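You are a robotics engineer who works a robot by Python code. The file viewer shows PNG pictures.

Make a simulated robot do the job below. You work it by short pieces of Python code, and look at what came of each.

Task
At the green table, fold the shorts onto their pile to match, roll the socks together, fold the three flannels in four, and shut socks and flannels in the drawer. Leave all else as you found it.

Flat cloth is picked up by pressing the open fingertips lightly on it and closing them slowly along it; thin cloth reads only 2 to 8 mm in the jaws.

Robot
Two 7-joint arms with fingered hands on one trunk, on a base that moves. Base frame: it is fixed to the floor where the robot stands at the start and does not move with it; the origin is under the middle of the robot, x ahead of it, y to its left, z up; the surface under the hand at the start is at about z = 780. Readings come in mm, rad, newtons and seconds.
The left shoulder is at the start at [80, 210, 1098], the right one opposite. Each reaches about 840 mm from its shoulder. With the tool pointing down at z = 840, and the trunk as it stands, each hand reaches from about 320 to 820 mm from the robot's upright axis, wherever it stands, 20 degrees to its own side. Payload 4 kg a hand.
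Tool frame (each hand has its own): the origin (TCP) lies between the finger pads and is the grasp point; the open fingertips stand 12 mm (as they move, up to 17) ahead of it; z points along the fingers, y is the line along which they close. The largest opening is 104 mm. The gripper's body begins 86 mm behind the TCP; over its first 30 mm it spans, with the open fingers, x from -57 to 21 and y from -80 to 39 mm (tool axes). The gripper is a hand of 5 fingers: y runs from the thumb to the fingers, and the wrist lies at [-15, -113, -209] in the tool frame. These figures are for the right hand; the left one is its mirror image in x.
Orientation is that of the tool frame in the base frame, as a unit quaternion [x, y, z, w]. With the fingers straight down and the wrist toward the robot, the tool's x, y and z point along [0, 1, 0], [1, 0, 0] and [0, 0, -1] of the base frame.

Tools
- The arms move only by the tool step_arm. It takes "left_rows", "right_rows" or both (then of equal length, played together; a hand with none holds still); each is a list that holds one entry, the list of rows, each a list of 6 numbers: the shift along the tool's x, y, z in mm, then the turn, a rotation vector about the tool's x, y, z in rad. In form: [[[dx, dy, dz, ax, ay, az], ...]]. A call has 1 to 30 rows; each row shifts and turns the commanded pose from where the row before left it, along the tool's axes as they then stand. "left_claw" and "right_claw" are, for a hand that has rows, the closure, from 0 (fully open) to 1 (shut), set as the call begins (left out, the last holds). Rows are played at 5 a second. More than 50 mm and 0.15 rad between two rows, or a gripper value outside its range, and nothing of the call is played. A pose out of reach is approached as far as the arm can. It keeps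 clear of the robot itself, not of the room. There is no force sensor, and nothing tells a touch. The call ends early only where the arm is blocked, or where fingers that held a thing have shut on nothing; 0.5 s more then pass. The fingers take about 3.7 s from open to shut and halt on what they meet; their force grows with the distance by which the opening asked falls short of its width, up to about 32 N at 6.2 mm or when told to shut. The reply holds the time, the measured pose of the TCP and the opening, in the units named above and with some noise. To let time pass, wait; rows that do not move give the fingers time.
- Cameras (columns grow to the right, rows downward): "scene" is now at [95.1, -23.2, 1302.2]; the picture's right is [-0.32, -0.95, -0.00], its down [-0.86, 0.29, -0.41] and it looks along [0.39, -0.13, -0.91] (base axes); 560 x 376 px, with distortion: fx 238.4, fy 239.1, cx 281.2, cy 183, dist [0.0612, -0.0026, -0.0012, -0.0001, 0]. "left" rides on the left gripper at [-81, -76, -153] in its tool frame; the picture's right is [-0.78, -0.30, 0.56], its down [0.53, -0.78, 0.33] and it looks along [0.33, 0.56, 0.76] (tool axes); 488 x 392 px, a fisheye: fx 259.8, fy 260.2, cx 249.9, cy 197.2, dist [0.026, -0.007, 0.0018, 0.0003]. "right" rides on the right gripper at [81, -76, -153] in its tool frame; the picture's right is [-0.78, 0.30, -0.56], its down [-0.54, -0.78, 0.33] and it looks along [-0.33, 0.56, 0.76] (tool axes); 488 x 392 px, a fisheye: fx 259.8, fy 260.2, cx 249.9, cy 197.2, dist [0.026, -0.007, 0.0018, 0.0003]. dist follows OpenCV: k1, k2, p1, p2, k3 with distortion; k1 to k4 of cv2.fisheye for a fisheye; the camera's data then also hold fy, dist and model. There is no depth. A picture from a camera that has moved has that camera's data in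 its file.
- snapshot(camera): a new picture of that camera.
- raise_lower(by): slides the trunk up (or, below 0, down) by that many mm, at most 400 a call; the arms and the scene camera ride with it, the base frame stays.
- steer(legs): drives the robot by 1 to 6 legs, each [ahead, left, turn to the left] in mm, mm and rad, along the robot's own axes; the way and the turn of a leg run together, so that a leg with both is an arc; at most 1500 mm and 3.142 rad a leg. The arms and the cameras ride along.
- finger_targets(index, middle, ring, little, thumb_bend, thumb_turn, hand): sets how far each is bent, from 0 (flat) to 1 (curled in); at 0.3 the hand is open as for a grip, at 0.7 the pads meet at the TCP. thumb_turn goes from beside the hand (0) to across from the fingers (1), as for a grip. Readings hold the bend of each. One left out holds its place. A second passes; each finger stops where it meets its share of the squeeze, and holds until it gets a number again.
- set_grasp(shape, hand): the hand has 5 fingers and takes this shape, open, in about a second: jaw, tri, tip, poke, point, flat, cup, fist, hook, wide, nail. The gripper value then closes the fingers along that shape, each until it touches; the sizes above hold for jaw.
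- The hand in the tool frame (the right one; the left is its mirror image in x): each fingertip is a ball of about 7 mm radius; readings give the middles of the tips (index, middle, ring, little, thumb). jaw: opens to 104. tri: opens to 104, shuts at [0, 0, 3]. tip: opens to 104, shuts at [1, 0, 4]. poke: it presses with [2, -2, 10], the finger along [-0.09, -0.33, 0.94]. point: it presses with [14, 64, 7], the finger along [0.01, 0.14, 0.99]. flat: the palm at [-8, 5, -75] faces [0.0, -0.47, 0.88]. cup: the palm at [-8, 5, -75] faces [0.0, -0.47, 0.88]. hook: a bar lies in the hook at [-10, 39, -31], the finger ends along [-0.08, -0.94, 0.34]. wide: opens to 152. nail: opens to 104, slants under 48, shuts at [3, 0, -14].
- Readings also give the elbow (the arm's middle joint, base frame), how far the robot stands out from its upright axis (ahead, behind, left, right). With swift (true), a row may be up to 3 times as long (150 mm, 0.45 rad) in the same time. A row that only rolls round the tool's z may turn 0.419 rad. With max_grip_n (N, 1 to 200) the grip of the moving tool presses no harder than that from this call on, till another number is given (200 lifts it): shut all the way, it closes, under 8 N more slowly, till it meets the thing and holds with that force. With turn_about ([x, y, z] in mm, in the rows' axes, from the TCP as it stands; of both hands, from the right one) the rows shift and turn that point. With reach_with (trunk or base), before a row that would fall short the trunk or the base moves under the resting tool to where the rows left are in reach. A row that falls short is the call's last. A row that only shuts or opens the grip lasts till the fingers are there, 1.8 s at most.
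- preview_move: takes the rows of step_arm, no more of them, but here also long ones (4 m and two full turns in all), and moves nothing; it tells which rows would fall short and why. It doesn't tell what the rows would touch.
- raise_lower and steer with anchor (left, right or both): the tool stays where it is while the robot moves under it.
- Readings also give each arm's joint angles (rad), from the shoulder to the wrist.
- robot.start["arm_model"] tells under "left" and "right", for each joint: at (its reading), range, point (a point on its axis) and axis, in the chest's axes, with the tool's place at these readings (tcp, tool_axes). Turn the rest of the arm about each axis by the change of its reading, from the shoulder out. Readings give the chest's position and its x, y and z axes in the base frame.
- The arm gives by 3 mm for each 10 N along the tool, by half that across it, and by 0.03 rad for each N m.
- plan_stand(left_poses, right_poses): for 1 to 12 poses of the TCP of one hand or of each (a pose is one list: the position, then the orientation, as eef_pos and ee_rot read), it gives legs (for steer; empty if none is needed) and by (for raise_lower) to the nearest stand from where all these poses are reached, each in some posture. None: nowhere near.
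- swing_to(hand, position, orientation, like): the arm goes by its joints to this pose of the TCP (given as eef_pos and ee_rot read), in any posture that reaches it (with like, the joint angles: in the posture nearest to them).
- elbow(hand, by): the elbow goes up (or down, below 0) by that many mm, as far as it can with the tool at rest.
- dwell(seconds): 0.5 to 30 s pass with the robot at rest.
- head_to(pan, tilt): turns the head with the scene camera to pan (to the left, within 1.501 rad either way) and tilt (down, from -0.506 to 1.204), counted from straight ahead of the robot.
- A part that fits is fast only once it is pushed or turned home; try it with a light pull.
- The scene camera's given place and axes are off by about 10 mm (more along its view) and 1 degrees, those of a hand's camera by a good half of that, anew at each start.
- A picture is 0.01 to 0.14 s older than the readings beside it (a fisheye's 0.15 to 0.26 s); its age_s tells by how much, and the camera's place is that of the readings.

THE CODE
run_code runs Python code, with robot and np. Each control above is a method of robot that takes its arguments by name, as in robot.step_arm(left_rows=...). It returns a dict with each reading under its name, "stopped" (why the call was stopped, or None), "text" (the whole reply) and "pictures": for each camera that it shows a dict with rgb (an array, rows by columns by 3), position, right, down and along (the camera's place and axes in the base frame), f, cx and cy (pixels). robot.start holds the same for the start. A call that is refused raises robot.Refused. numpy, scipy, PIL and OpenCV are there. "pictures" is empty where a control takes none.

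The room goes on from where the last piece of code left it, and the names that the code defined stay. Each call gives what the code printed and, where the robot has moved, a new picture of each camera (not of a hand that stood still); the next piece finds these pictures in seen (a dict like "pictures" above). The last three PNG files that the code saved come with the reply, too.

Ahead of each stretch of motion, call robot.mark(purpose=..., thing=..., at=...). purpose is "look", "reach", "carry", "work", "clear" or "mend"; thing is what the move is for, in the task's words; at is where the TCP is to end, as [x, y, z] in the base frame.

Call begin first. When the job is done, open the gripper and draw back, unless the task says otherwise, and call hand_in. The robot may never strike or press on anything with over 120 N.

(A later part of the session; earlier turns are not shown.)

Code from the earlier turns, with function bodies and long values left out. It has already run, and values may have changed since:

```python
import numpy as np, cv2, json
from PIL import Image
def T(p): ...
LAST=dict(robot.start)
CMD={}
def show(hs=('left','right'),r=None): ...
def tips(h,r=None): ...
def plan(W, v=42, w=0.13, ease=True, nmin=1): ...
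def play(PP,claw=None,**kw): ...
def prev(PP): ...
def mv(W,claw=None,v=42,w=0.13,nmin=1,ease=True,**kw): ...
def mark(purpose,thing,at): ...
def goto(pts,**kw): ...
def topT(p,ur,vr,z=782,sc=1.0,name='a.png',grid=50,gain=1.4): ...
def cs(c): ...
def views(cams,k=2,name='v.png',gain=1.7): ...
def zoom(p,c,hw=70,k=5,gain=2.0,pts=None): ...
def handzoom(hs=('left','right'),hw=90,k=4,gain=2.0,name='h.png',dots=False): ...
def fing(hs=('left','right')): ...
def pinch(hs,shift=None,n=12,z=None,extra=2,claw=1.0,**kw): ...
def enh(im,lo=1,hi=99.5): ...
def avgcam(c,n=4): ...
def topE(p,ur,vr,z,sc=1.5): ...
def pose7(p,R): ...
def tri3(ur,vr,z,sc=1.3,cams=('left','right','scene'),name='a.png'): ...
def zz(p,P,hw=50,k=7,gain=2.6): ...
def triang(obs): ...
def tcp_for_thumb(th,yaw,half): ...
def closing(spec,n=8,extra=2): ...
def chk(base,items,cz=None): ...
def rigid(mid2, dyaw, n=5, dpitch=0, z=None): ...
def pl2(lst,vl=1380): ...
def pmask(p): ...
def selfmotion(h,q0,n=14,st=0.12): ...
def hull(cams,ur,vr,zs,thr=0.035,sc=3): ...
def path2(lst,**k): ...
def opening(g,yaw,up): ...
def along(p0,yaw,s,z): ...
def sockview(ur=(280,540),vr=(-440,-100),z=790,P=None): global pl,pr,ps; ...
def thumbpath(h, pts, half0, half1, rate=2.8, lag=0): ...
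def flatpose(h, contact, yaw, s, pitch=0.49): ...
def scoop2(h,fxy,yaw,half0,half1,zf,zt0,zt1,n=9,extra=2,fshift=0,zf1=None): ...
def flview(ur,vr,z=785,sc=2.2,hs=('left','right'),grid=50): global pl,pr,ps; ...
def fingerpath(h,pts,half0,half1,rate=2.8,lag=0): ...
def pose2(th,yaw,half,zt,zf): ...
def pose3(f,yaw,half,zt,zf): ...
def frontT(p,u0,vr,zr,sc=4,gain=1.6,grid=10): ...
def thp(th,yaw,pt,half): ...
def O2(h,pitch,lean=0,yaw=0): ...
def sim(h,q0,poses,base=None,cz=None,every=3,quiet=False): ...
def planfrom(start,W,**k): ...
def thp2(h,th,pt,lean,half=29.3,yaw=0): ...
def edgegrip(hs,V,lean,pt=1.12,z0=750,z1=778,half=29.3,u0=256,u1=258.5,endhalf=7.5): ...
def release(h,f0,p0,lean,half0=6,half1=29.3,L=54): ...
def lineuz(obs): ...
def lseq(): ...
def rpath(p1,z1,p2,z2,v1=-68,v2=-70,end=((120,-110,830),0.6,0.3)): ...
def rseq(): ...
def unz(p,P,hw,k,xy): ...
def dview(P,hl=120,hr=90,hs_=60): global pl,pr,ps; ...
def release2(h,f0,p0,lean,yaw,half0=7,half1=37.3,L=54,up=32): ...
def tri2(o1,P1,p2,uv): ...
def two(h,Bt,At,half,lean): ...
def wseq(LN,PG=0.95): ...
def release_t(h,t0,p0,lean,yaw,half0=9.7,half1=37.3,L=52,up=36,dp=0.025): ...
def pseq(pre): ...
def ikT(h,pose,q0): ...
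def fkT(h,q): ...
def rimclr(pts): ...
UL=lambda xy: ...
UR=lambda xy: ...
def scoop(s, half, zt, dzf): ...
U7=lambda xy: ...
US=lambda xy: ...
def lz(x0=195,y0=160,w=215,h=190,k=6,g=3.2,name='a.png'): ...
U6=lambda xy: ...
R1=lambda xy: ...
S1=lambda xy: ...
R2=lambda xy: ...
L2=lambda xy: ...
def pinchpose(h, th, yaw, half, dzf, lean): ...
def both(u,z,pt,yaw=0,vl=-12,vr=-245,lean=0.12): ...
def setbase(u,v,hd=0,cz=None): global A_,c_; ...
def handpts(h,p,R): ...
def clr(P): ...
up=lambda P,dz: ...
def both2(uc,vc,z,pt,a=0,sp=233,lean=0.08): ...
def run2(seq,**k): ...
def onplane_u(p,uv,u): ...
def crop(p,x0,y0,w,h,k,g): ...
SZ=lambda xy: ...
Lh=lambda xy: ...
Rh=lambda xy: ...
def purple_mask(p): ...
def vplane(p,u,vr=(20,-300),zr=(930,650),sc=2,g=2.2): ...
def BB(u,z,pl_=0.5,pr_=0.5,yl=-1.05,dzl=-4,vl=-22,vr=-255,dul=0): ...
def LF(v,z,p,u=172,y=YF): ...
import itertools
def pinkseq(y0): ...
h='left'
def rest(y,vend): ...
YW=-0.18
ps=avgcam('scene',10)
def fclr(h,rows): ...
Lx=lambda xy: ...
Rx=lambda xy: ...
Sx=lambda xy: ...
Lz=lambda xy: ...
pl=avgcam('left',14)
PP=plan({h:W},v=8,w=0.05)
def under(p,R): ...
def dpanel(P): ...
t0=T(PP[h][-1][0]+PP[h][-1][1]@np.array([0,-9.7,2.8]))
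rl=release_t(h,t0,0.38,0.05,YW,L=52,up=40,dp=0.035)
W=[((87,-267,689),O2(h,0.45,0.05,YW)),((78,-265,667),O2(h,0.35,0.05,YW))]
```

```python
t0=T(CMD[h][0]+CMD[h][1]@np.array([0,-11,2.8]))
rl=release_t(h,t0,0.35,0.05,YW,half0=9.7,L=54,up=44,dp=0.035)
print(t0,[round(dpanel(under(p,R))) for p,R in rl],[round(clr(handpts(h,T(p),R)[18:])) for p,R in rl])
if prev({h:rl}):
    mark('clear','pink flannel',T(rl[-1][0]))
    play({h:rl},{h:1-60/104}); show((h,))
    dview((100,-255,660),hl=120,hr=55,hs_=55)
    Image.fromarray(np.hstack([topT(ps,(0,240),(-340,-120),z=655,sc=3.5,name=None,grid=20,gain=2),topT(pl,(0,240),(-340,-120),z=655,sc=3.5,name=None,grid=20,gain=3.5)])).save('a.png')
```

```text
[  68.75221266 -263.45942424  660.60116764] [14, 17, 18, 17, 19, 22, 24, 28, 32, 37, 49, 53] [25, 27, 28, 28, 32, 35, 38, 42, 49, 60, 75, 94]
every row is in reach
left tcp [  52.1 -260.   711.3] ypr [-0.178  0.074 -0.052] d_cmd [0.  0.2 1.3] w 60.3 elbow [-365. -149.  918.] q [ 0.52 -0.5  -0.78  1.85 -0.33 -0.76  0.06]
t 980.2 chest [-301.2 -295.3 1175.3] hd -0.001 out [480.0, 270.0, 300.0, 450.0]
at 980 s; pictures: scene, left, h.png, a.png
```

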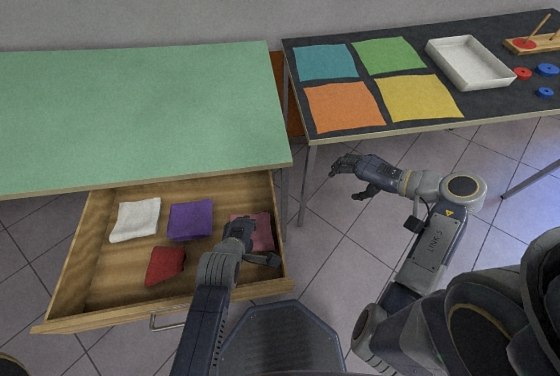

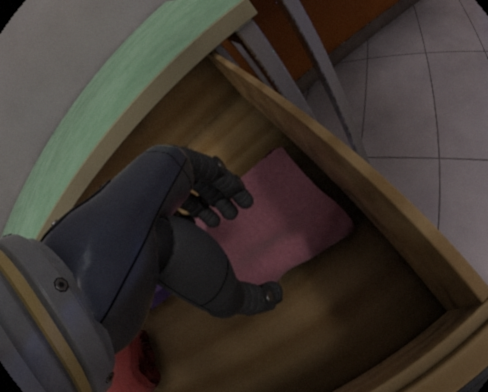

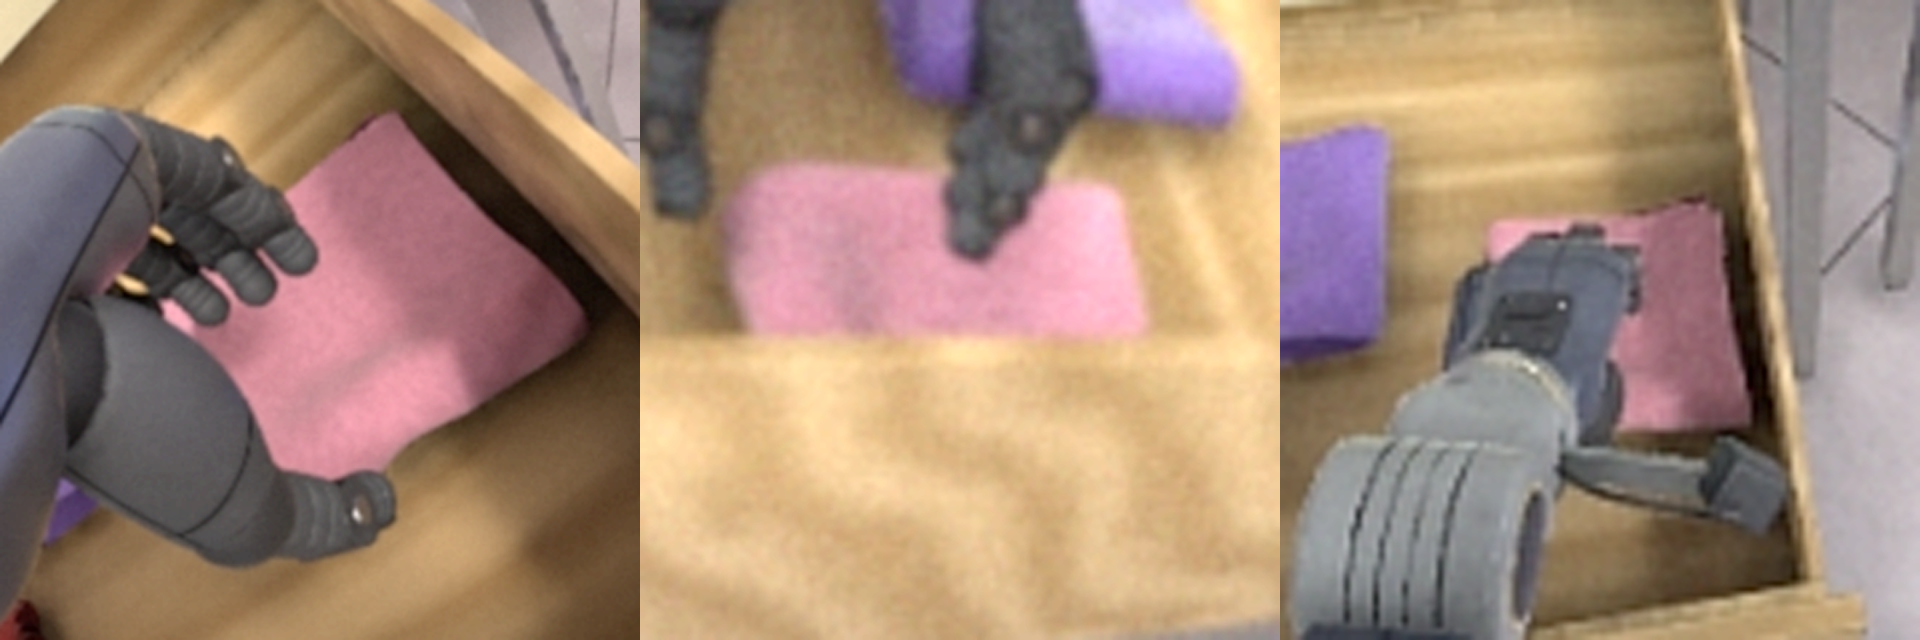

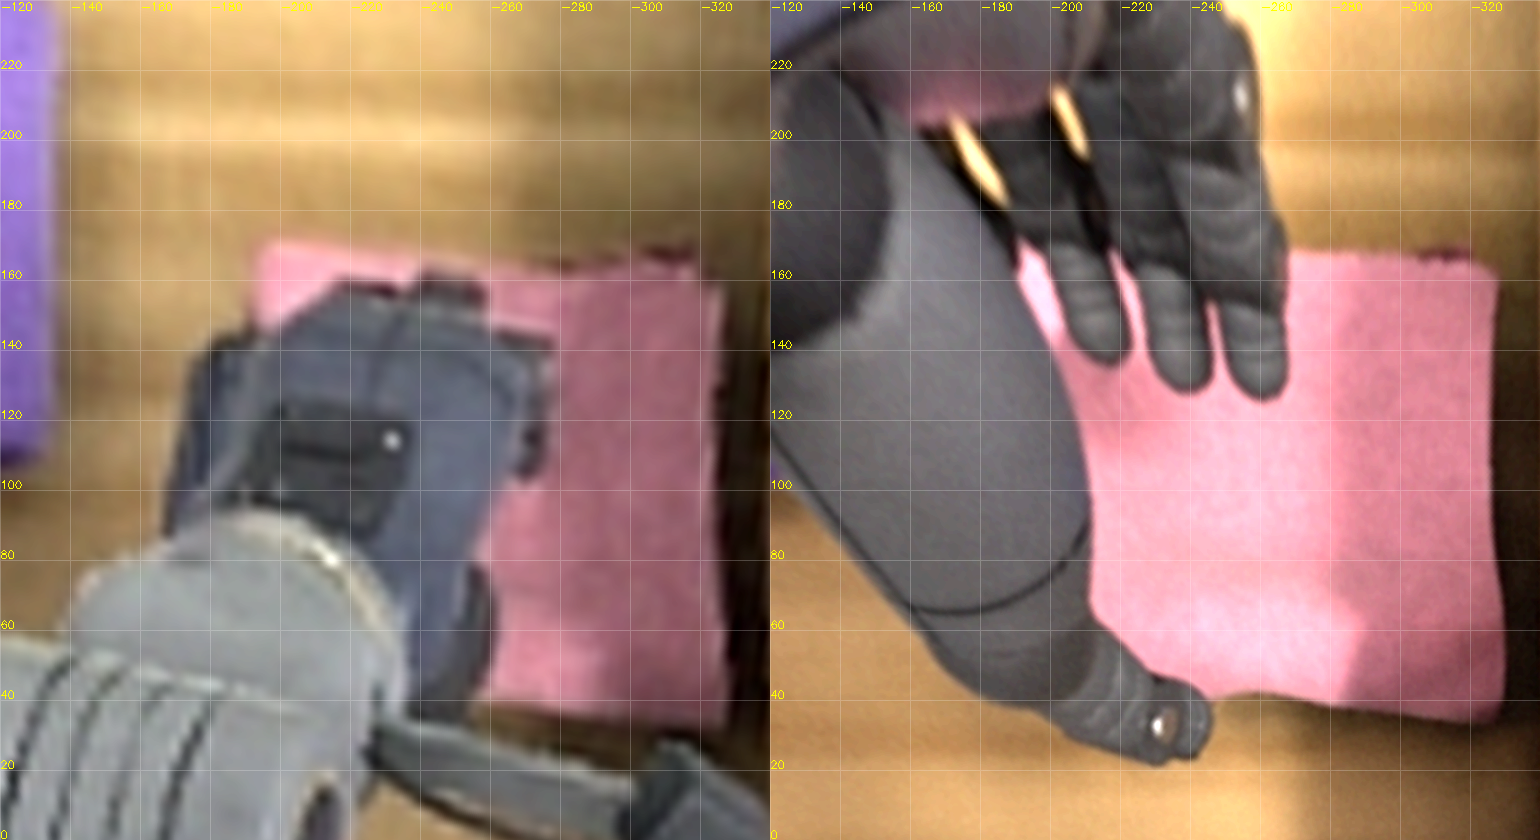

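```python
h='left'; VH=-76
def trial(bu,bv,pt,pov,verbose=False):
    du=bu+301.2; dv=bv+295.3
    U=[((60,-235,800),O2(h,0.2,0.03,-0.12)),((110,-175,850),O2(h,0.45,0.0,-0.05))]
    P1=plan({h:U}); q,m,e=sim(h,LAST['left_joint angles'],P1[h],quiet=True)
    st=(np.array(U[-1][0])+[du,dv,0],U[-1][1])
    D=[((-60,VH,840),O2(h,pov,0,0)),((-150,VH,805),O2(h,pov,0,0)),((-152,VH,705),O2(h,pt,0,0)),((-111,VH,680),O2(h,pt,0,0))]
    E=[((241.5,VH,680),O2(h,1.05,0,0)),((195,VH,690),O2(h,1.05,0,0))]
    PD=planfrom({h:st},{h:D}); PE=planfrom({h:D[-1]},{h:E})
    return sim(h,q,PD[h]+PE[h],base=(bu,bv,0),quiet=not verbose,every=3)
for bu,bv in ((-301.2,-295.3),(-301,-210),(-380,-295),(-380,-210),(-420,-210),(-400,-150)):
    for pt,pov in ((1.0,1.05),(0.9,0.75)):
        q,m,e=trial(bu,bv,pt,pov); print(bu,bv,pt,pov,np.round(q,2),m,e)
```

```text
-301.2 -295.3 1.0 1.05 [ 0.81 -0.15 -0.5   0.96 -0.42  0.89  0.24] 0.03 0.3
-301.2 -295.3 0.9 0.75 [ 1.36 -0.23 -0.79  0.97 -0.74  0.96  0.38] 0.03 0.3
-301 -210 1.0 1.05 [-0.39 -0.1   0.04  0.94  0.44  0.9  -0.33] 0.06 0.1
-301 -210 0.9 0.75 [-1.02 -0.12  0.54  0.94  0.62  0.94 -0.4 ] 0.03 0.3
-380 -295 1.0 1.05 [-0.3   0.14  0.53  0.73 -0.31  0.85  0.16] 0.09 0.2
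-380 -295 0.9 0.75 [ 0.77  0.19 -0.98  0.73  0.29  0.85 -0.07] 0.03 0.3
-380 -210 1.0 1.05 [ 0.42  0.22 -1.02  0.71  0.77  0.93 -0.39] 0.08 0.1
-380 -210 0.9 0.75 [-0.31  0.15  0.1   0.71  0.27  0.86 -0.22] 0.03 0.3
-420 -210 1.0 1.05 [ 0.22  0.38 -1.    0.53  0.96  0.98 -0.36] 0.1 0.3
-420 -210 0.9 0.75 [ 0.23  0.39 -1.05  0.53  1.    0.99 -0.37] 0.03 1.4
-400 -150 1.0 1.05 [ 1.84 -0.48 -1.4   0.8  -0.7   0.78  0.02] 0.03 108.1
-400 -150 0.9 0.75 [ 0.04  0.39 -1.09  0.53  1.25  1.08 -0.51] 0.04 0.3
at 980 s; pictures: none, as the robot has not moved
```

```python
def trial(bu,bv,pt,pov,verbose=False,uend=70):
    du=bu+301.2; dv=bv+295.3
    U=[((62,-245,790),O2(h,0.3,0.03,-0.12)),((uend,VH-dv,850),O2(h,0.8,0.0,-0.03))]
    P1=plan({h:U}); q,m0,e=sim(h,LAST['left_joint angles'],P1[h],quiet=not verbose)
    st=(np.array(U[-1][0])+[du,dv,0],U[-1][1])
    D=[((-100,VH,828),O2(h,pov,0,0)),((-150,VH,795),O2(h,pov,0,0)),((-150,VH,705),O2(h,pt,0,0)),((-111,VH,680),O2(h,pt,0,0))]
    E=[((241.5,VH,680),O2(h,1.05,0,0)),((195,VH,690),O2(h,1.05,0,0))]
    PD=planfrom({h:st},{h:D}); PE=planfrom({h:D[-1]},{h:E})
    return sim(h,q,PD[h]+PE[h],base=(bu,bv,0),quiet=not verbose,every=2),m0
for bu,bv in ((-380,-210),(-400,-200),(-420,-200),(-400,-240)):
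    for pt,pov in ((1.0,1.05),(1.0,0.9)):
        (q,m,e),m0=trial(bu,bv,pt,pov); print(bu,bv,pt,pov,np.round(q,2),m,e,m0)
trial(-400,-200,1.0,1.05,True)
```

```text
-380 -210 1.0 1.05 [ 0.51  0.26 -1.23  0.71  0.93  0.97 -0.42] 0.07 0.1 0.32
-380 -210 1.0 0.9 [ 0.08  0.16 -0.45  0.71  0.49  0.88 -0.3 ] 0.05 0.2 0.32
-400 -200 1.0 1.05 [ 0.34  0.35 -1.22  0.62  1.1   1.01 -0.44] 0.11 0.3 0.3
-400 -200 1.0 0.9 [ 0.33  0.35 -1.21  0.62  1.08  1.01 -0.44] 0.05 0.3 0.3
-420 -200 1.0 1.05 [ 0.22  0.43 -1.21  0.52  1.18  1.03 -0.4 ] 0.07 0.1 0.3
-420 -200 1.0 0.9 [ 0.22  0.43 -1.21  0.52  1.18  1.03 -0.4 ] 0.07 0.2 0.3
-400 -240 1.0 1.05 [ 0.35  0.25 -0.78  0.65  0.57  0.89 -0.25] 0.13 0.3 0.34
-400 -240 1.0 0.9 [ 0.34  0.25 -0.77  0.65  0.56  0.89 -0.25] 0.06 0.3 0.34
   left 2 [  62. -245.  791.] [ 0.46 -0.65 -0.74  2.05 -0.47 -0.59  0.09] el [-402. -158.  946.] e 0.0 m 0.5
   left 5 [  69. -200.  843.] [ 0.36 -0.82 -0.5   2.11 -0.5  -0.07  0.14] el [-443. -157.  984.] e 0.0 m 0.33
   left 7 [  70. -171.  850.] [ 0.34 -0.85 -0.36  2.05 -0.47  0.2   0.18] el [-449. -157.  991.] e 0.0 m 0.3
   left 1 [-72. -76. 839.] [ 0.4  -0.98 -0.27  1.9  -0.43  0.64  0.12] el [-564.  -84. 1025.] e 0.1 m 0.17
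   left 3 [-137.  -76.  811.] [ 0.39 -1.05 -0.17  1.68 -0.37  1.04  0.08] el [-572.  -88. 1042.] e 0.0 m 0.11
   left 5 [-150.  -76.  743.] [ 0.4  -0.91 -0.14  1.41 -0.35  1.15  0.06] el [-552.  -83. 1006.] e 0.0 m 0.24
   left 7 [-128.  -76.  686.] [ 0.45 -0.73 -0.17  1.17 -0.35  1.18  0.04] el [-516.  -78.  964.] e 0.0 m 0.43
   left 9 [-90. -76. 680.] [ 0.49 -0.64 -0.23  1.14 -0.35  1.12  0.03] el [-496.  -77.  946.] e 0.0 m 0.51
   left 11 [-14. -76. 680.] [ 0.6  -0.48 -0.39  1.11 -0.32  0.97  0.02] el [-454.  -71.  918.] e 0.0 m 0.67
   left 13 [ 69. -76. 680.] [ 0.81 -0.28 -0.72  0.99 -0.16  0.86 -0.07] el [-397.  -50.  891.] e 0.3 m 0.88
   left 15 [151. -76. 680.] [ 0.62  0.19 -1.3   0.76  0.89  0.95 -0.46] el [-290.   57.  880.] e 0.3 m 0.73
   left 17 [234. -76. 680.] [ 0.04  0.5  -1.13  0.32  1.23  1.05 -0.31] el [-185.   34.  909.] e 0.1 m 0.28
   left 19 [195. -76. 690.] [ 0.34  0.35 -1.22  0.62  1.1   1.01 -0.44] el [-236.   61.  891.] e 0.0 m 0.58
at 980 s; pictures: none, as the robot has not moved
```

```python
W=[((66,-235,765),O2(h,0.25,0.04,-0.3)),((115,-135,765),O2(h,0.45,0.02,-0.85)),((145,-85,745),O2(h,0.58,0.0,-1.2))]
PP=plan({h:W},v=32,w=0.12); print(sim(h,LAST['left_joint angles'],PP[h],every=3)[1:]); print([round(clr(handpts(h,T(p),R))) for p,R in PP[h]])
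if prev(PP):
    mark('look','pink flannel',W[-1][0])
    play(PP); show((h,))
    pl=avgcam('left',10); ps=avgcam('scene',8)
    Image.fromarray(zz(pl,(105,-225,655),75,8,3.6)).save('h.png')
    Image.fromarray(np.hstack([topT(ps,(0,240),(-340,-120),z=655,sc=3.5,name=None,grid=20,gain=2),topT(pl,(0,240),(-340,-120),z=655,sc=3.5,name=None,grid=20,gain=3.2)])).save('a.png')
```

```text
left 2 [  66. -234.  765.] [ 0.29 -0.5  -0.5   2.01 -0.   -0.69 -0.24] el [-378. -120.  920.] e 0.1 m 0.55
   left 5 [  94. -176.  765.] [-0.03 -0.33  0.15  1.9   0.89 -0.91 -1.02] el [-338.  -83.  897.] e 0.2 m 0.67
   left 8 [ 123. -120.  763.] [ 0.03  0.    0.47  1.57  1.13 -1.48 -1.51] el [-240.  -94.  875.] e 0.1 m 0.53
   left 11 [145. -85. 745.] [ 0.2   0.32  0.54  1.14  1.   -1.82 -1.83] el [-145.  -79.  885.] e 0.0 m 0.19
(np.float64(0.19), np.float64(0.3))
[49, 56, 72, 81, 81, 79, 78, 77, 74, 66, 58, 54]
every row is in reach
left tcp [145.  -84.  746.2] ypr [-1.204e+00  5.860e-01  1.000e-03] d_cmd [-0.   1.   1.2] w 60.3 elbow [-147.  -76.  884.] q [ 0.25  0.31  0.48  1.14  1.03 -1.82 -1.83]
t 982.9 chest [-300.3 -294.2 1175.3] hd -0.001 out [510.0, 270.0, 470.0, 440.0]
at 983 s; pictures: scene, left, h.png, a.png
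```

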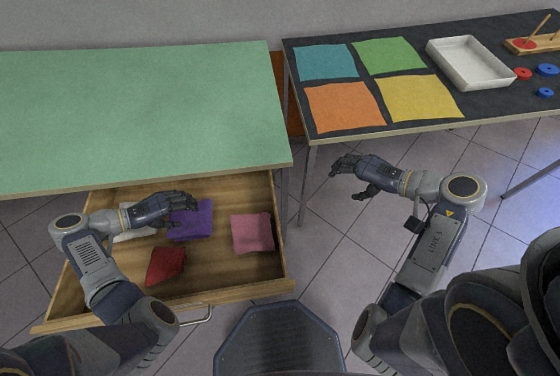

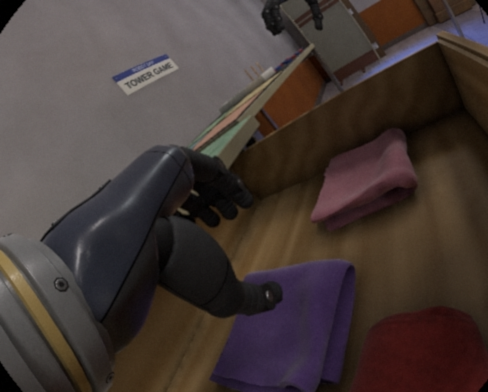

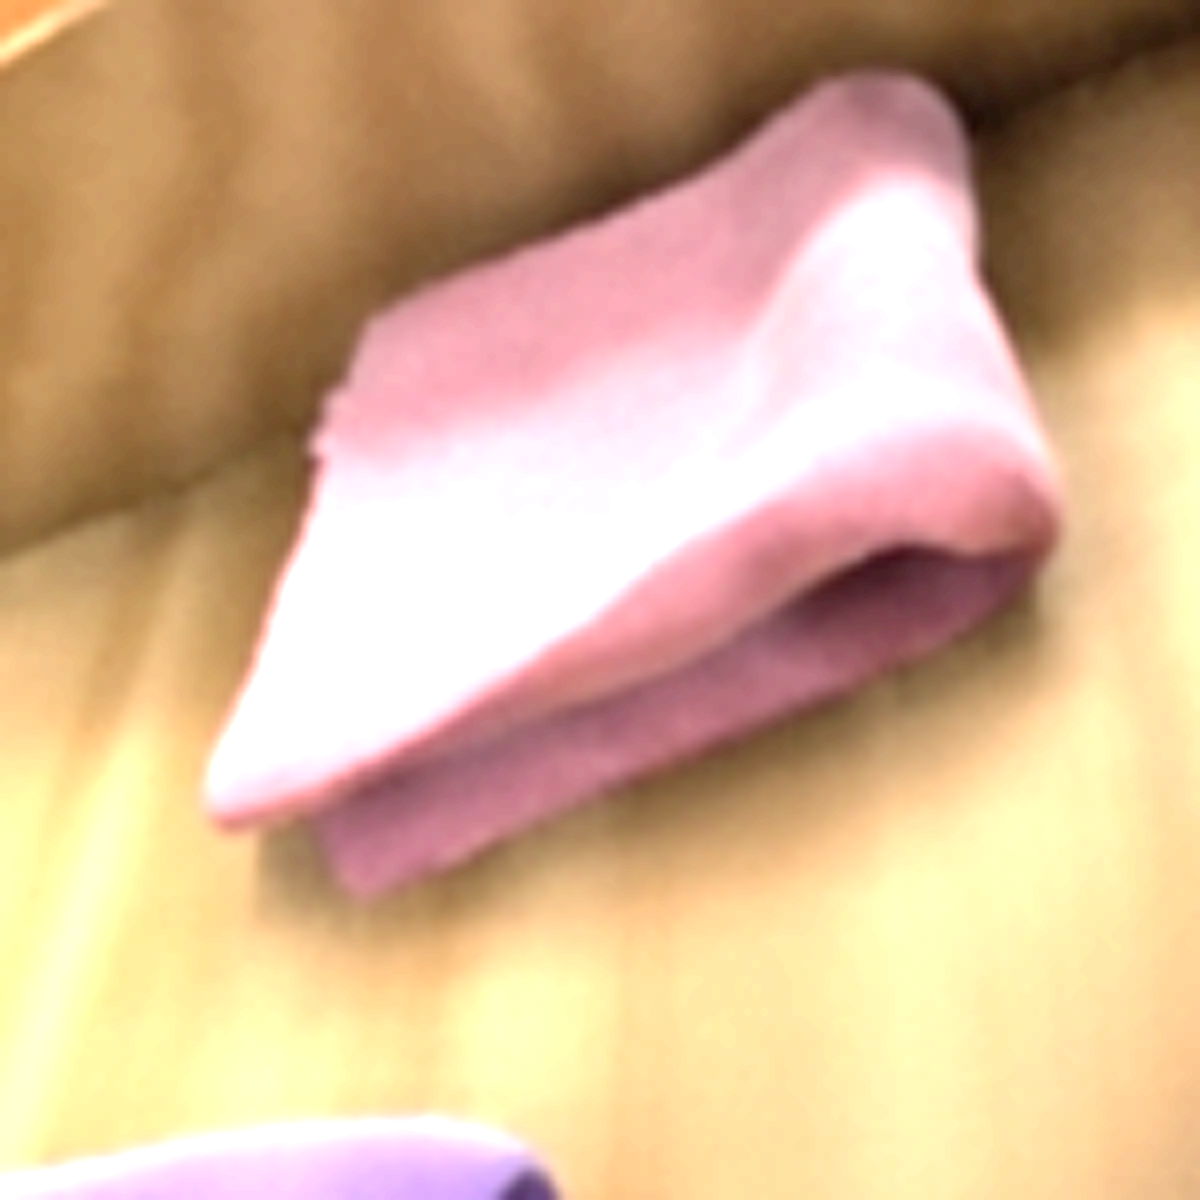

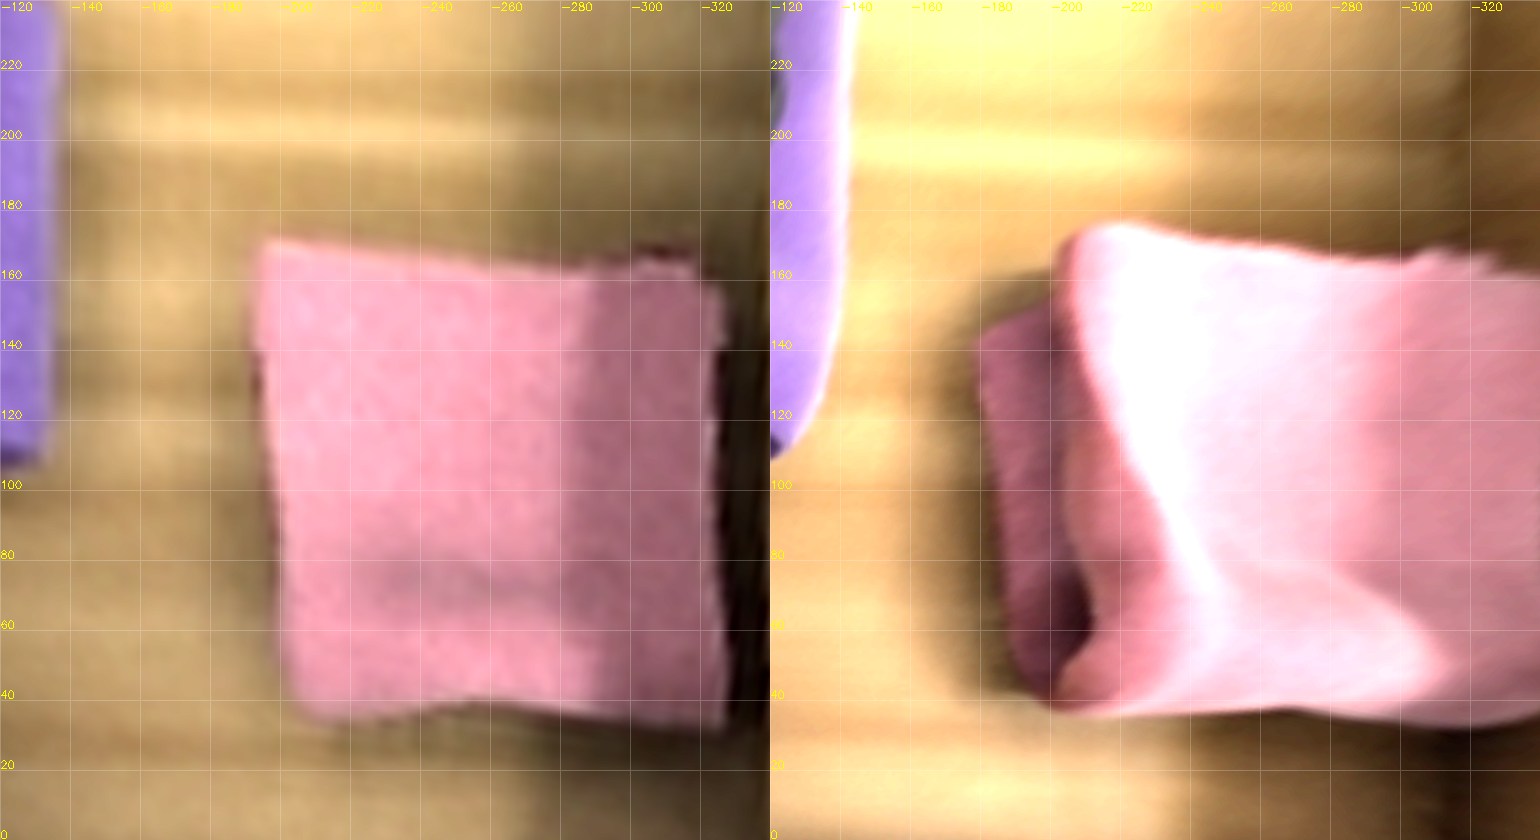

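```python
bu0,bv0=-300.3,-294.2
def trial(bu,bv,pt,pov,yw=0,verbose=False,uend=70):
    du=bu-bu0; dv=bv-bv0
    U=[((130,-85,810),O2(h,0.62,0.0,-0.85)),((uend,VH-dv,850),O2(h,0.85,0.0,-0.2+yw))]
    P1=plan({h:U}); q,m0,e=sim(h,LAST['left_joint angles'],P1[h],quiet=not verbose)
    st=(np.array(U[-1][0])+[du,dv,0],U[-1][1])
    D=[((-100,VH,828),O2(h,pov,0,yw)),((-150,VH,795),O2(h,pov,0,yw)),((-150,VH,705),O2(h,pt,0,yw)),((-111,VH,680),O2(h,pt,0,yw))]
    E=[((241.5,VH,680),O2(h,1.05,0,yw)),((195,VH,690),O2(h,1.05,0,yw))]
    PD=planfrom({h:st},{h:D}); PE=planfrom({h:D[-1]},{h:E})
    return sim(h,q,PD[h]+PE[h],base=(bu,bv,0),quiet=not verbose,every=2),m0
for bu,bv in ((-300,-294),(-340,-294),(-380,-294),(-380,-240),(-400,-294)):
    for pt,pov,yw in ((1.0,1.05,0),(1.0,1.05,-0.1)):
        (q,m,e),m0=trial(bu,bv,pt,pov,yw); print(bu,bv,pt,pov,yw,np.round(q,2),m,e,m0)
trial(-380,-294,1.0,1.05,0,True)
ps=avgcam('scene',8); topT(ps,(-200,350),(-400,260),z=700,sc=1.8,name='a.png',grid=50,gain=1.9)
```

```text
-300 -294 1.0 1.05 0 [ 1.36 -0.23 -0.79  0.97  2.39 -0.96 -2.77] 0.03 0.7 0.23
-300 -294 1.0 1.05 -0.1 [ 0.77 -0.12 -0.4   0.95  2.54 -0.93 -2.75] 0.07 0.3 0.23
-340 -294 1.0 1.05 0 [ 1.67 -0.06 -1.44  0.86  2.82 -0.85 -2.96] 0.03 40.6 0.23
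-340 -294 1.0 1.05 -0.1 [ 0.2   0.01  0.01  0.85  2.74 -0.88 -2.84] 0.08 0.2 0.23
-380 -294 1.0 1.05 0 [ 1.84 -0.08 -1.63  0.91  2.8  -0.69 -2.95] 0.03 63.5 0.23
-380 -294 1.0 1.05 -0.1 [ 0.12  0.15  0.08  0.71  2.75 -0.87 -2.86] 0.07 0.2 0.23
-380 -240 1.0 1.05 0 [ 1.84 -0.28 -1.44  0.88  2.54 -0.77 -2.97] 0.03 84.3 0.23
-380 -240 1.0 1.05 -0.1 [ 1.84 -0.16 -1.61  0.89  2.63 -0.73 -2.89] 0.03 89.2 0.23
-400 -294 1.0 1.05 0 [ 1.84 -0.21 -1.42  0.95  2.45 -0.67 -2.8 ] 0.03 91.5 0.23
-400 -294 1.0 1.05 -0.1 [ 0.11  0.22  0.09  0.63  2.76 -0.88 -2.87] 0.07 0.2 0.23
   left 2 [134. -85. 801.] [ 0.13  0.07  0.54  1.55  1.22 -1.6  -1.54] el [-217.  -93.  875.] e 0.0 m 0.4
   left 5 [110. -83. 834.] [ 0.11 -0.3   0.46  1.86  1.46 -1.14 -1.47] el [-326. -104.  894.] e 0.0 m 0.71
   left 8 [ 77. -77. 850.] [ 0.29 -0.64  0.22  2.    1.77 -0.75 -1.76] el [-407. -143.  946.] e 0.1 m 0.51
   left 9 [ 70. -76. 850.] [ 0.35 -0.69  0.17  2.01  1.85 -0.72 -1.86] el [-414. -157.  956.] e 0.0 m 0.46
   left 1 [-60. -76. 841.] [ 0.56 -0.87  0.13  1.93  2.16 -0.93 -2.25] el [-504. -213.  996.] e 0.2 m 0.29
   left 3 [-131.  -76.  814.] [ 0.66 -0.96  0.22  1.72  2.36 -1.25 -2.48] el [-502. -244. 1019.] e 0.0 m 0.19
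   left 5 [-150.  -76.  746.] [ 0.63 -0.84  0.25  1.43  2.36 -1.36 -2.58] el [-488. -226.  988.] e 0.0 m 0.32
   left 7 [-129.  -76.  687.] [ 0.63 -0.66  0.21  1.18  2.34 -1.36 -2.67] el [-460. -205.  951.] e 0.0 m 0.33
   left 9 [-90. -76. 680.] [ 0.67 -0.59  0.13  1.16  2.34 -1.28 -2.68] el [-444. -199.  938.] e 0.0 m 0.32
   left 11 [-14. -76. 680.] [ 0.75 -0.47 -0.07  1.15  2.36 -1.12 -2.7 ] el [-414. -186.  916.] e 0.0 m 0.3
   left 13 [ 69. -76. 680.] [ 0.85 -0.29 -0.34  1.05  2.48 -0.95 -2.78] el [-374. -156.  893.] e 0.1 m 0.22
   left 15 [151. -76. 680.] [ 1.57 -0.06 -1.34  0.86  2.82 -0.83 -2.96] el [-321. -105.  876.] e 0.2 m 0.04
   left 17 [234. -76. 680.] [ 1.84 -0.16 -1.61  1.    2.72 -0.58 -2.96] el [-309. -131.  879.] e 63.5 m 0.03
   left 19 [195. -76. 690.] [ 1.84 -0.08 -1.63  0.91  2.8  -0.69 -2.95] el [-305. -145.  881.] e 34.5 m 0.03
at 983 s; pictures: a.png
```

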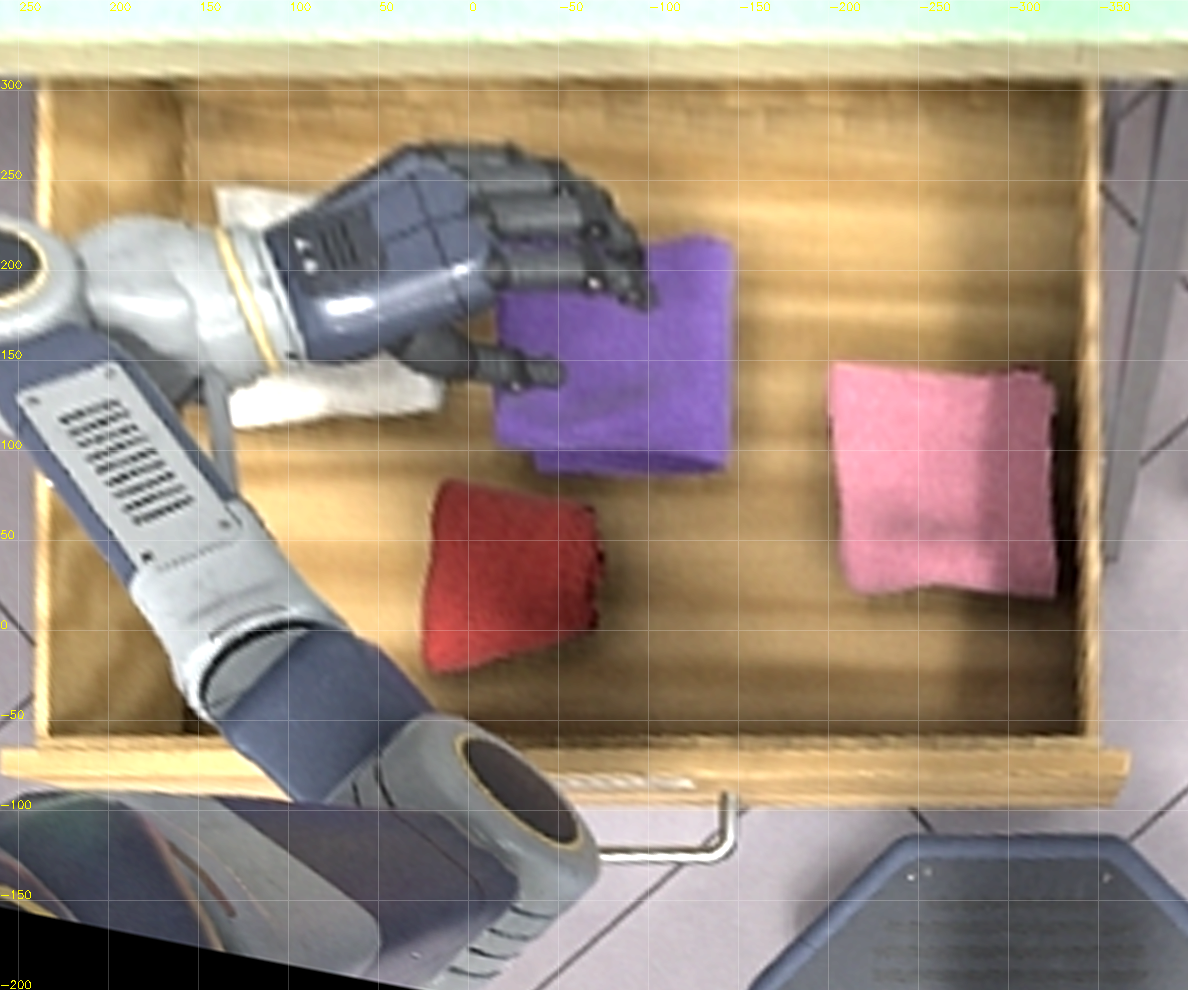

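```python
def mkU(dv,p1,y1,y2,p2,uend=60):
    return [((135,-90,805),O2(h,0.5,0.0,-0.75)),((105,(VH-dv-90)/2-10,845),O2(h,p1,0.0,y1)),((uend,VH-dv,850),O2(h,p2,0.0,y2))]
def trial2(bu,bv,p1,y1,y2,p2,verbose=False):
    du=bu-bu0; dv=bv-bv0; U=mkU(dv,p1,y1,y2,p2)
    P1=plan({h:U},v=32,w=0.12); q,m0,e0=sim(h,LAST['left_joint angles'],P1[h],quiet=not verbose)
    st=(np.array(U[-1][0])+[du,dv,0],U[-1][1])
    D=[((-100,VH,828),O2(h,1.05,0,0)),((-150,VH,795),O2(h,1.05,0,0)),((-150,VH,705),O2(h,1.0,0,0)),((-111,VH,680),O2(h,1.0,0,0))]
    E=[((241.5,VH,680),O2(h,1.05,0,0)),((195,VH,690),O2(h,1.05,0,0))]
    PD=planfrom({h:st},{h:D},v=32); PE=planfrom({h:D[-1]},{h:E},v=25)
    q2,m,e=sim(h,q,PD[h]+PE[h],base=(bu,bv,0),quiet=not verbose,every=2)
    return np.round(q,2).tolist(),np.round(q2,2).tolist(),min(m,m0),max(e,e0),len(P1[h])
res=[]
for (bu,bv),p1,y1,y2,p2 in itertools.product(((-380,-294),(-380,-230)),(0.3,0.45),(-0.15,0.05),(0,0.1),(0.85,)):
    res.append(((bu,bv,p1,y1,y2,p2),trial2(bu,bv,p1,y1,y2,p2)))
for r in res: print(r)
```

```text
((-380, -294, 0.3, -0.15, 0, 0.85), ([-0.3, -0.87, 0.15, 2.05, 0.59, 0.34, -0.44], [-0.56, 0.18, 0.92, 0.73, -0.49, 0.87, 0.22], np.float64(0.09), np.float64(0.3), 16))
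((-380, -294, 0.3, -0.15, 0.1, 0.85), ([0.02, -0.85, -0.01, 2.05, 0.31, 0.3, -0.3], [-0.34, 0.14, 0.58, 0.73, -0.32, 0.85, 0.16], np.float64(0.09), np.float64(0.3), 16))
((-380, -294, 0.3, 0.05, 0, 0.85), ([-0.11, -0.85, 0.12, 2.05, 0.1, 0.29, -0.01], [-0.17, 0.13, 0.34, 0.73, -0.23, 0.84, 0.13], np.float64(0.1), np.float64(0.3), 17))
((-380, -294, 0.3, 0.05, 0.1, 0.85), ([0.18, -0.85, -0.04, 2.05, -0.16, 0.3, 0.12], [0.05, 0.13, 0.05, 0.73, -0.13, 0.84, 0.09], np.float64(0.11), np.float64(0.3), 17))
((-380, -294, 0.45, -0.15, 0, 0.85), ([-0.44, -0.89, 0.18, 2.05, 0.88, 0.42, -0.66], [-0.7, 0.23, 1.2, 0.73, -0.68, 0.9, 0.29], np.float64(0.1), np.float64(0.3), 14))
((-380, -294, 0.45, -0.15, 0.1, 0.85), ([-0.12, -0.85, 0.02, 2.05, 0.64, 0.35, -0.58], [-0.58, 0.18, 0.95, 0.73, -0.51, 0.87, 0.23], np.float64(0.09), np.float64(0.3), 15))
((-380, -294, 0.45, 0.05, 0, 0.85), ([-0.2, -0.86, 0.13, 2.05, 0.35, 0.31, -0.23], [-0.38, 0.15, 0.64, 0.73, -0.35, 0.85, 0.17], np.float64(0.09), np.float64(0.3), 16))
((-380, -294, 0.45, 0.05, 0.1, 0.85), ([0.07, -0.85, -0.02, 2.05, 0.17, 0.3, -0.17], [-0.22, 0.14, 0.41, 0.73, -0.26, 0.84, 0.14], np.float64(0.09), np.float64(0.3), 16))
((-380, -230, 0.3, -0.15, 0, 0.85), ([0.19, -0.86, -0.21, 2.04, -0.11, 0.3, -0.06], [0.25, 0.15, -0.57, 0.72, 0.43, 0.87, -0.24], np.float64(0.1), np.float64(0.3), 16))
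((-380, -230, 0.3, -0.15, 0.1, 0.85), ([0.46, -0.93, -0.34, 2.02, -0.36, 0.36, 0.06], [0.46, 0.19, -0.9, 0.72, 0.58, 0.89, -0.29], np.float64(0.08), np.float64(0.3), 16))
((-380, -230, 0.3, 0.05, 0, 0.85), ([0.36, -0.89, -0.24, 2.04, -0.57, 0.35, 0.34], [0.58, 0.23, -1.16, 0.72, 0.75, 0.92, -0.35], np.float64(0.08), np.float64(0.3), 17))
((-380, -230, 0.3, 0.05, 0.1, 0.85), ([0.68, -0.99, -0.35, 2.02, -0.85, 0.47, 0.45], [1.84, -0.3, -1.44, 0.86, -0.62, 0.78, 0.17], np.float64(0.03), np.float64(77.1), 17))
((-380, -230, 0.45, -0.15, 0, 0.85), ([0.06, -0.84, -0.19, 2.04, 0.27, 0.31, -0.39], [-0.05, 0.14, -0.15, 0.73, 0.27, 0.85, -0.18], np.float64(0.12), np.float64(0.3), 14))
((-380, -230, 0.45, -0.15, 0.1, 0.85), ([0.3, -0.89, -0.32, 2.02, 0.08, 0.34, -0.33], [0.1, 0.14, -0.35, 0.73, 0.34, 0.86, -0.21], np.float64(0.11), np.float64(0.3), 15))
((-380, -230, 0.45, 0.05, 0, 0.85), ([0.2, -0.86, -0.22, 2.04, -0.16, 0.3, -0.02], [0.29, 0.16, -0.63, 0.72, 0.45, 0.87, -0.25], np.float64(0.09), np.float64(0.3), 16))
((-380, -230, 0.45, 0.05, 0.1, 0.85), ([0.44, -0.92, -0.34, 2.02, -0.32, 0.35, 0.02], [0.42, 0.18, -0.84, 0.72, 0.55, 0.88, -0.28], np.float64(0.08), np.float64(0.3), 16))
at 983 s; pictures: none, as the robot has not moved
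```

```python
U=mkU(-230-bv0,0.45,-0.15,0,0.85); P1=plan({h:U},v=32,w=0.12)
print([round(clr(handpts(h,T(p),R))) for p,R in P1[h]])
if prev(P1):
    mark('reach','drawer',(-111,VH,680))
    play(P1); goto([(-380,-230,0)]); show()
    D=[((-100,VH,828),O2(h,1.05,0,0)),((-152,VH,795),O2(h,1.05,0,0)),((-156,VH,700),O2(h,1.0,0,0))]
    E=[((-111,VH,680),O2(h,1.0,0,0)),((241.5,VH,680),O2(h,1.05,0,0)),((195,VH,690),O2(h,1.05,0,0))]
    PD=plan({h:D},v=30); PE=planfrom({h:D[-1]},{h:E},v=30)
    print(sim(h,LAST['left_joint angles'],PD[h]+PE[h],every=3)[1:]); prev({h:PD[h]+PE[h]})
    print([round(clr(handpts(h,T(p),R))) for p,R in PD[h]])
    ps=avgcam('scene',8); topT(ps,(-200,350),(-400,260),z=660,sc=1.8,name='a.png',grid=50,gain=1.9)
```

```text
[61, 61, 66, 73, 82, 92, 104, 116, 128, 140, 131, 118, 107, 100]
every row is in reach
left tcp [-21.4 -73.3 851.4] ypr [ 0.001  0.854 -0.001] d_cmd [0. 0. 0.] w 60.3 elbow [-539.  -21.  990.] q [ 0.02 -0.84 -0.17  2.04  0.33  0.31 -0.43]
right tcp [  31.1 -458.4  861.7] ypr [0.754 0.499 0.051] d_cmd [0. 0. 0.] w 69.4 elbow [-300. -426.  875.] q [-0.02  0.06  0.75  1.86 -2.02  1.68  1.93]
t 987.7 chest [-382.5 -229.4 1175.3] hd 0.001 out [480.0, 270.0, 280.0, 440.0]
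   left 2 [-84. -76. 834.] [-0.12 -0.96 -0.17  1.85  0.28  0.8  -0.36] el [-559.   15. 1018.] e 0.0 m 0.19
   left 5 [-152.  -76.  793.] [-0.14 -1.   -0.2   1.6   0.25  1.13 -0.3 ] el [-564.   23. 1029.] e 0.0 m 0.15
   left 8 [-156.  -76.  714.] [-0.12 -0.82 -0.19  1.29  0.26  1.22 -0.26] el [-535.   14.  984.] e 0.0 m 0.33
   left 11 [-122.  -76.  682.] [-0.11 -0.68 -0.19  1.15  0.27  1.2  -0.24] el [-505.    8.  953.] e 0.0 m 0.48
   left 14 [-36. -76. 680.] [-0.11 -0.49 -0.15  1.14  0.27  1.04 -0.24] el [-463.    3.  920.] e 0.0 m 0.66
   left 17 [ 50. -76. 680.] [-0.11 -0.28 -0.12  1.06  0.28  0.91 -0.23] el [-406.   -5.  892.] e 0.0 m 0.87
   left 20 [136. -76. 680.] [-0.11 -0.03 -0.09  0.87  0.26  0.85 -0.2 ] el [-334.  -13.  876.] e 0.0 m 0.84
   left 23 [222. -76. 680.] [-0.1   0.27 -0.09  0.53  0.24  0.89 -0.15] el [-243.  -23.  881.] e 0.1 m 0.5
   left 26 [195. -76. 690.] [-0.1   0.15 -0.09  0.71  0.25  0.85 -0.18] el [-280.  -19.  876.] e 0.0 m 0.68
(np.float64(0.14), np.float64(0.3))
every row is in reach
[62, 54, 47, 53, 70, 84, 66, 47, 41, 41]
at 988 s; pictures: scene, right, left, a.png
```

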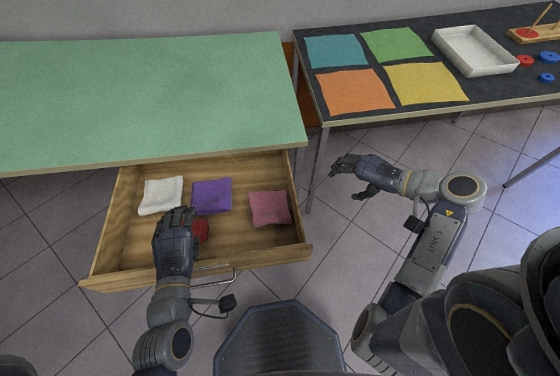

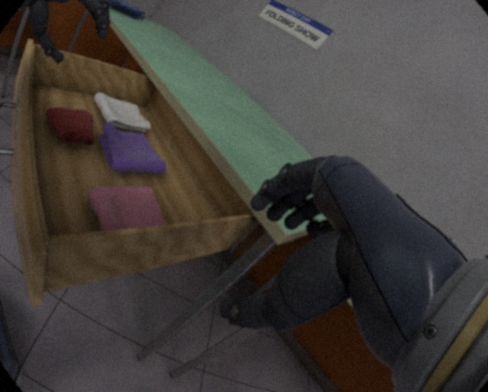

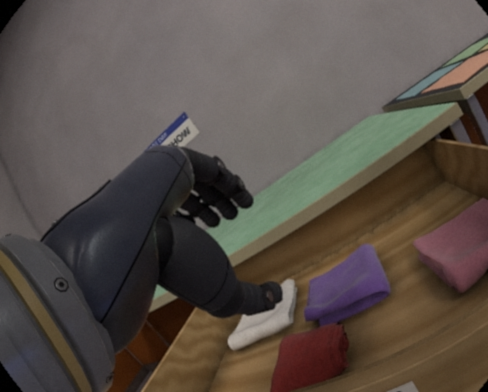

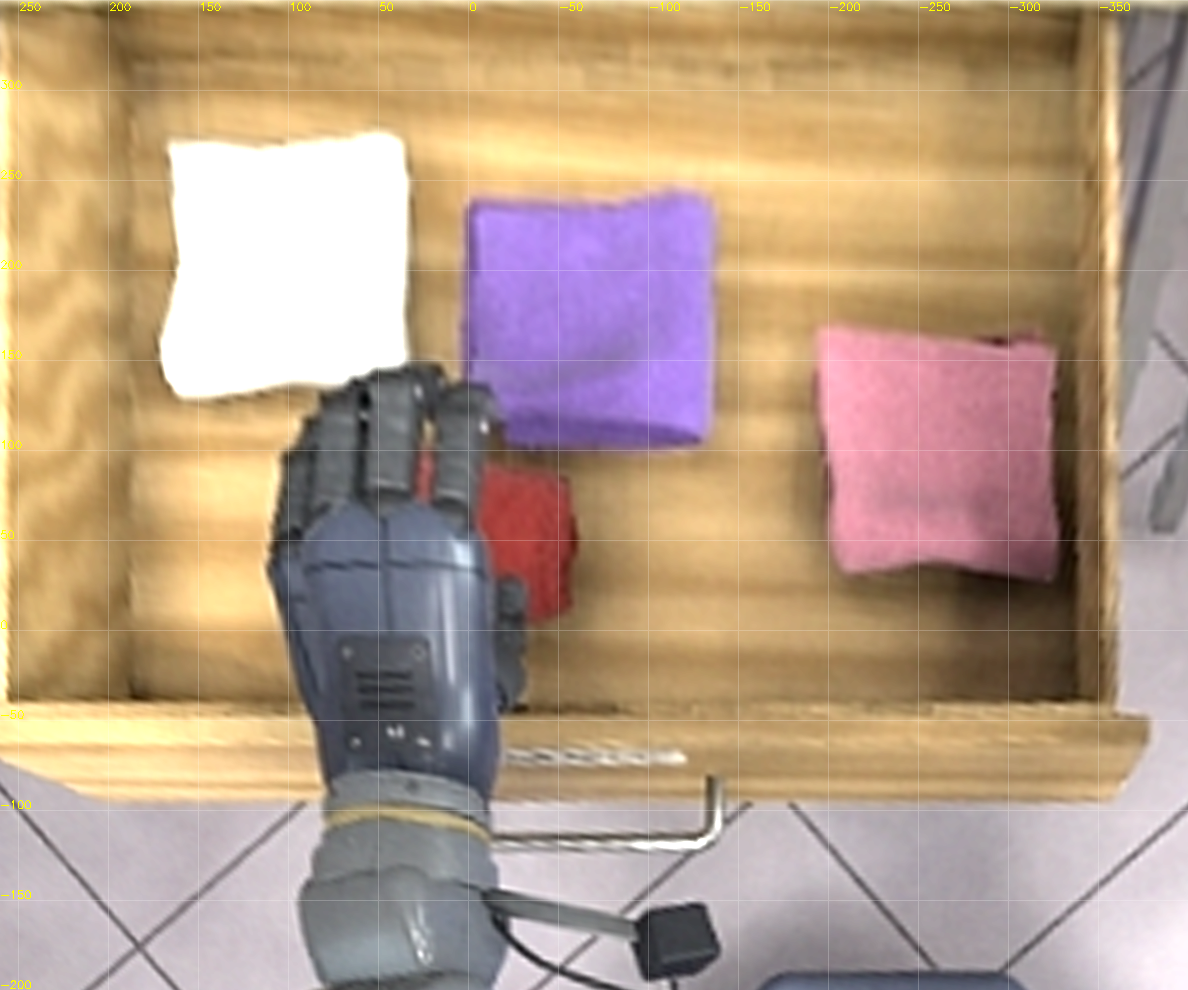

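```python
D=[((-100,VH,828),O2(h,1.05,0,0)),((-150,VH,793),O2(h,1.05,0,0)),((-154,VH,708),O2(h,1.02,0,0)),((-138,VH,688),O2(h,1.02,0,0))]
PD=plan({h:D},v=28)
if prev(PD):
    play(PD,{h:1-44/104}); show((h,)); print(np.round(tips(h),1))
    pl=avgcam('left',8); ps=avgcam('scene',8); pr=avgcam('right')
    Image.fromarray(np.hstack([frontT(pl,-117.5,(-170,20),(640,740),4,2.6),cv2.resize(zz(ps,(-117,-72,682),50,4,1.8),(400,400))])).save('a.png')
```

```text
every row is in reach
left tcp [-138.3  -76.4  687.5] ypr [-0.003  1.022  0.005] d_cmd [-0.3 -0.4 -0.5] w 43.4 elbow [-512.    4.  960.] q [-0.09 -0.71 -0.19  1.14  0.23  1.26 -0.22]
t 990.3 chest [-381.8 -230.1 1175.3] hd 0.001 out [480.0, 270.0, 290.0, 450.0]
[[-119.7  -82.7  710.3]
 [-120.1  -65.7  710.5]
 [-121.1  -49.7  713. ]
 [-132.2  -33.8  721.2]
 [-150.9  -76.8  660.8]]
at 990 s; pictures: scene, left, a.png
```

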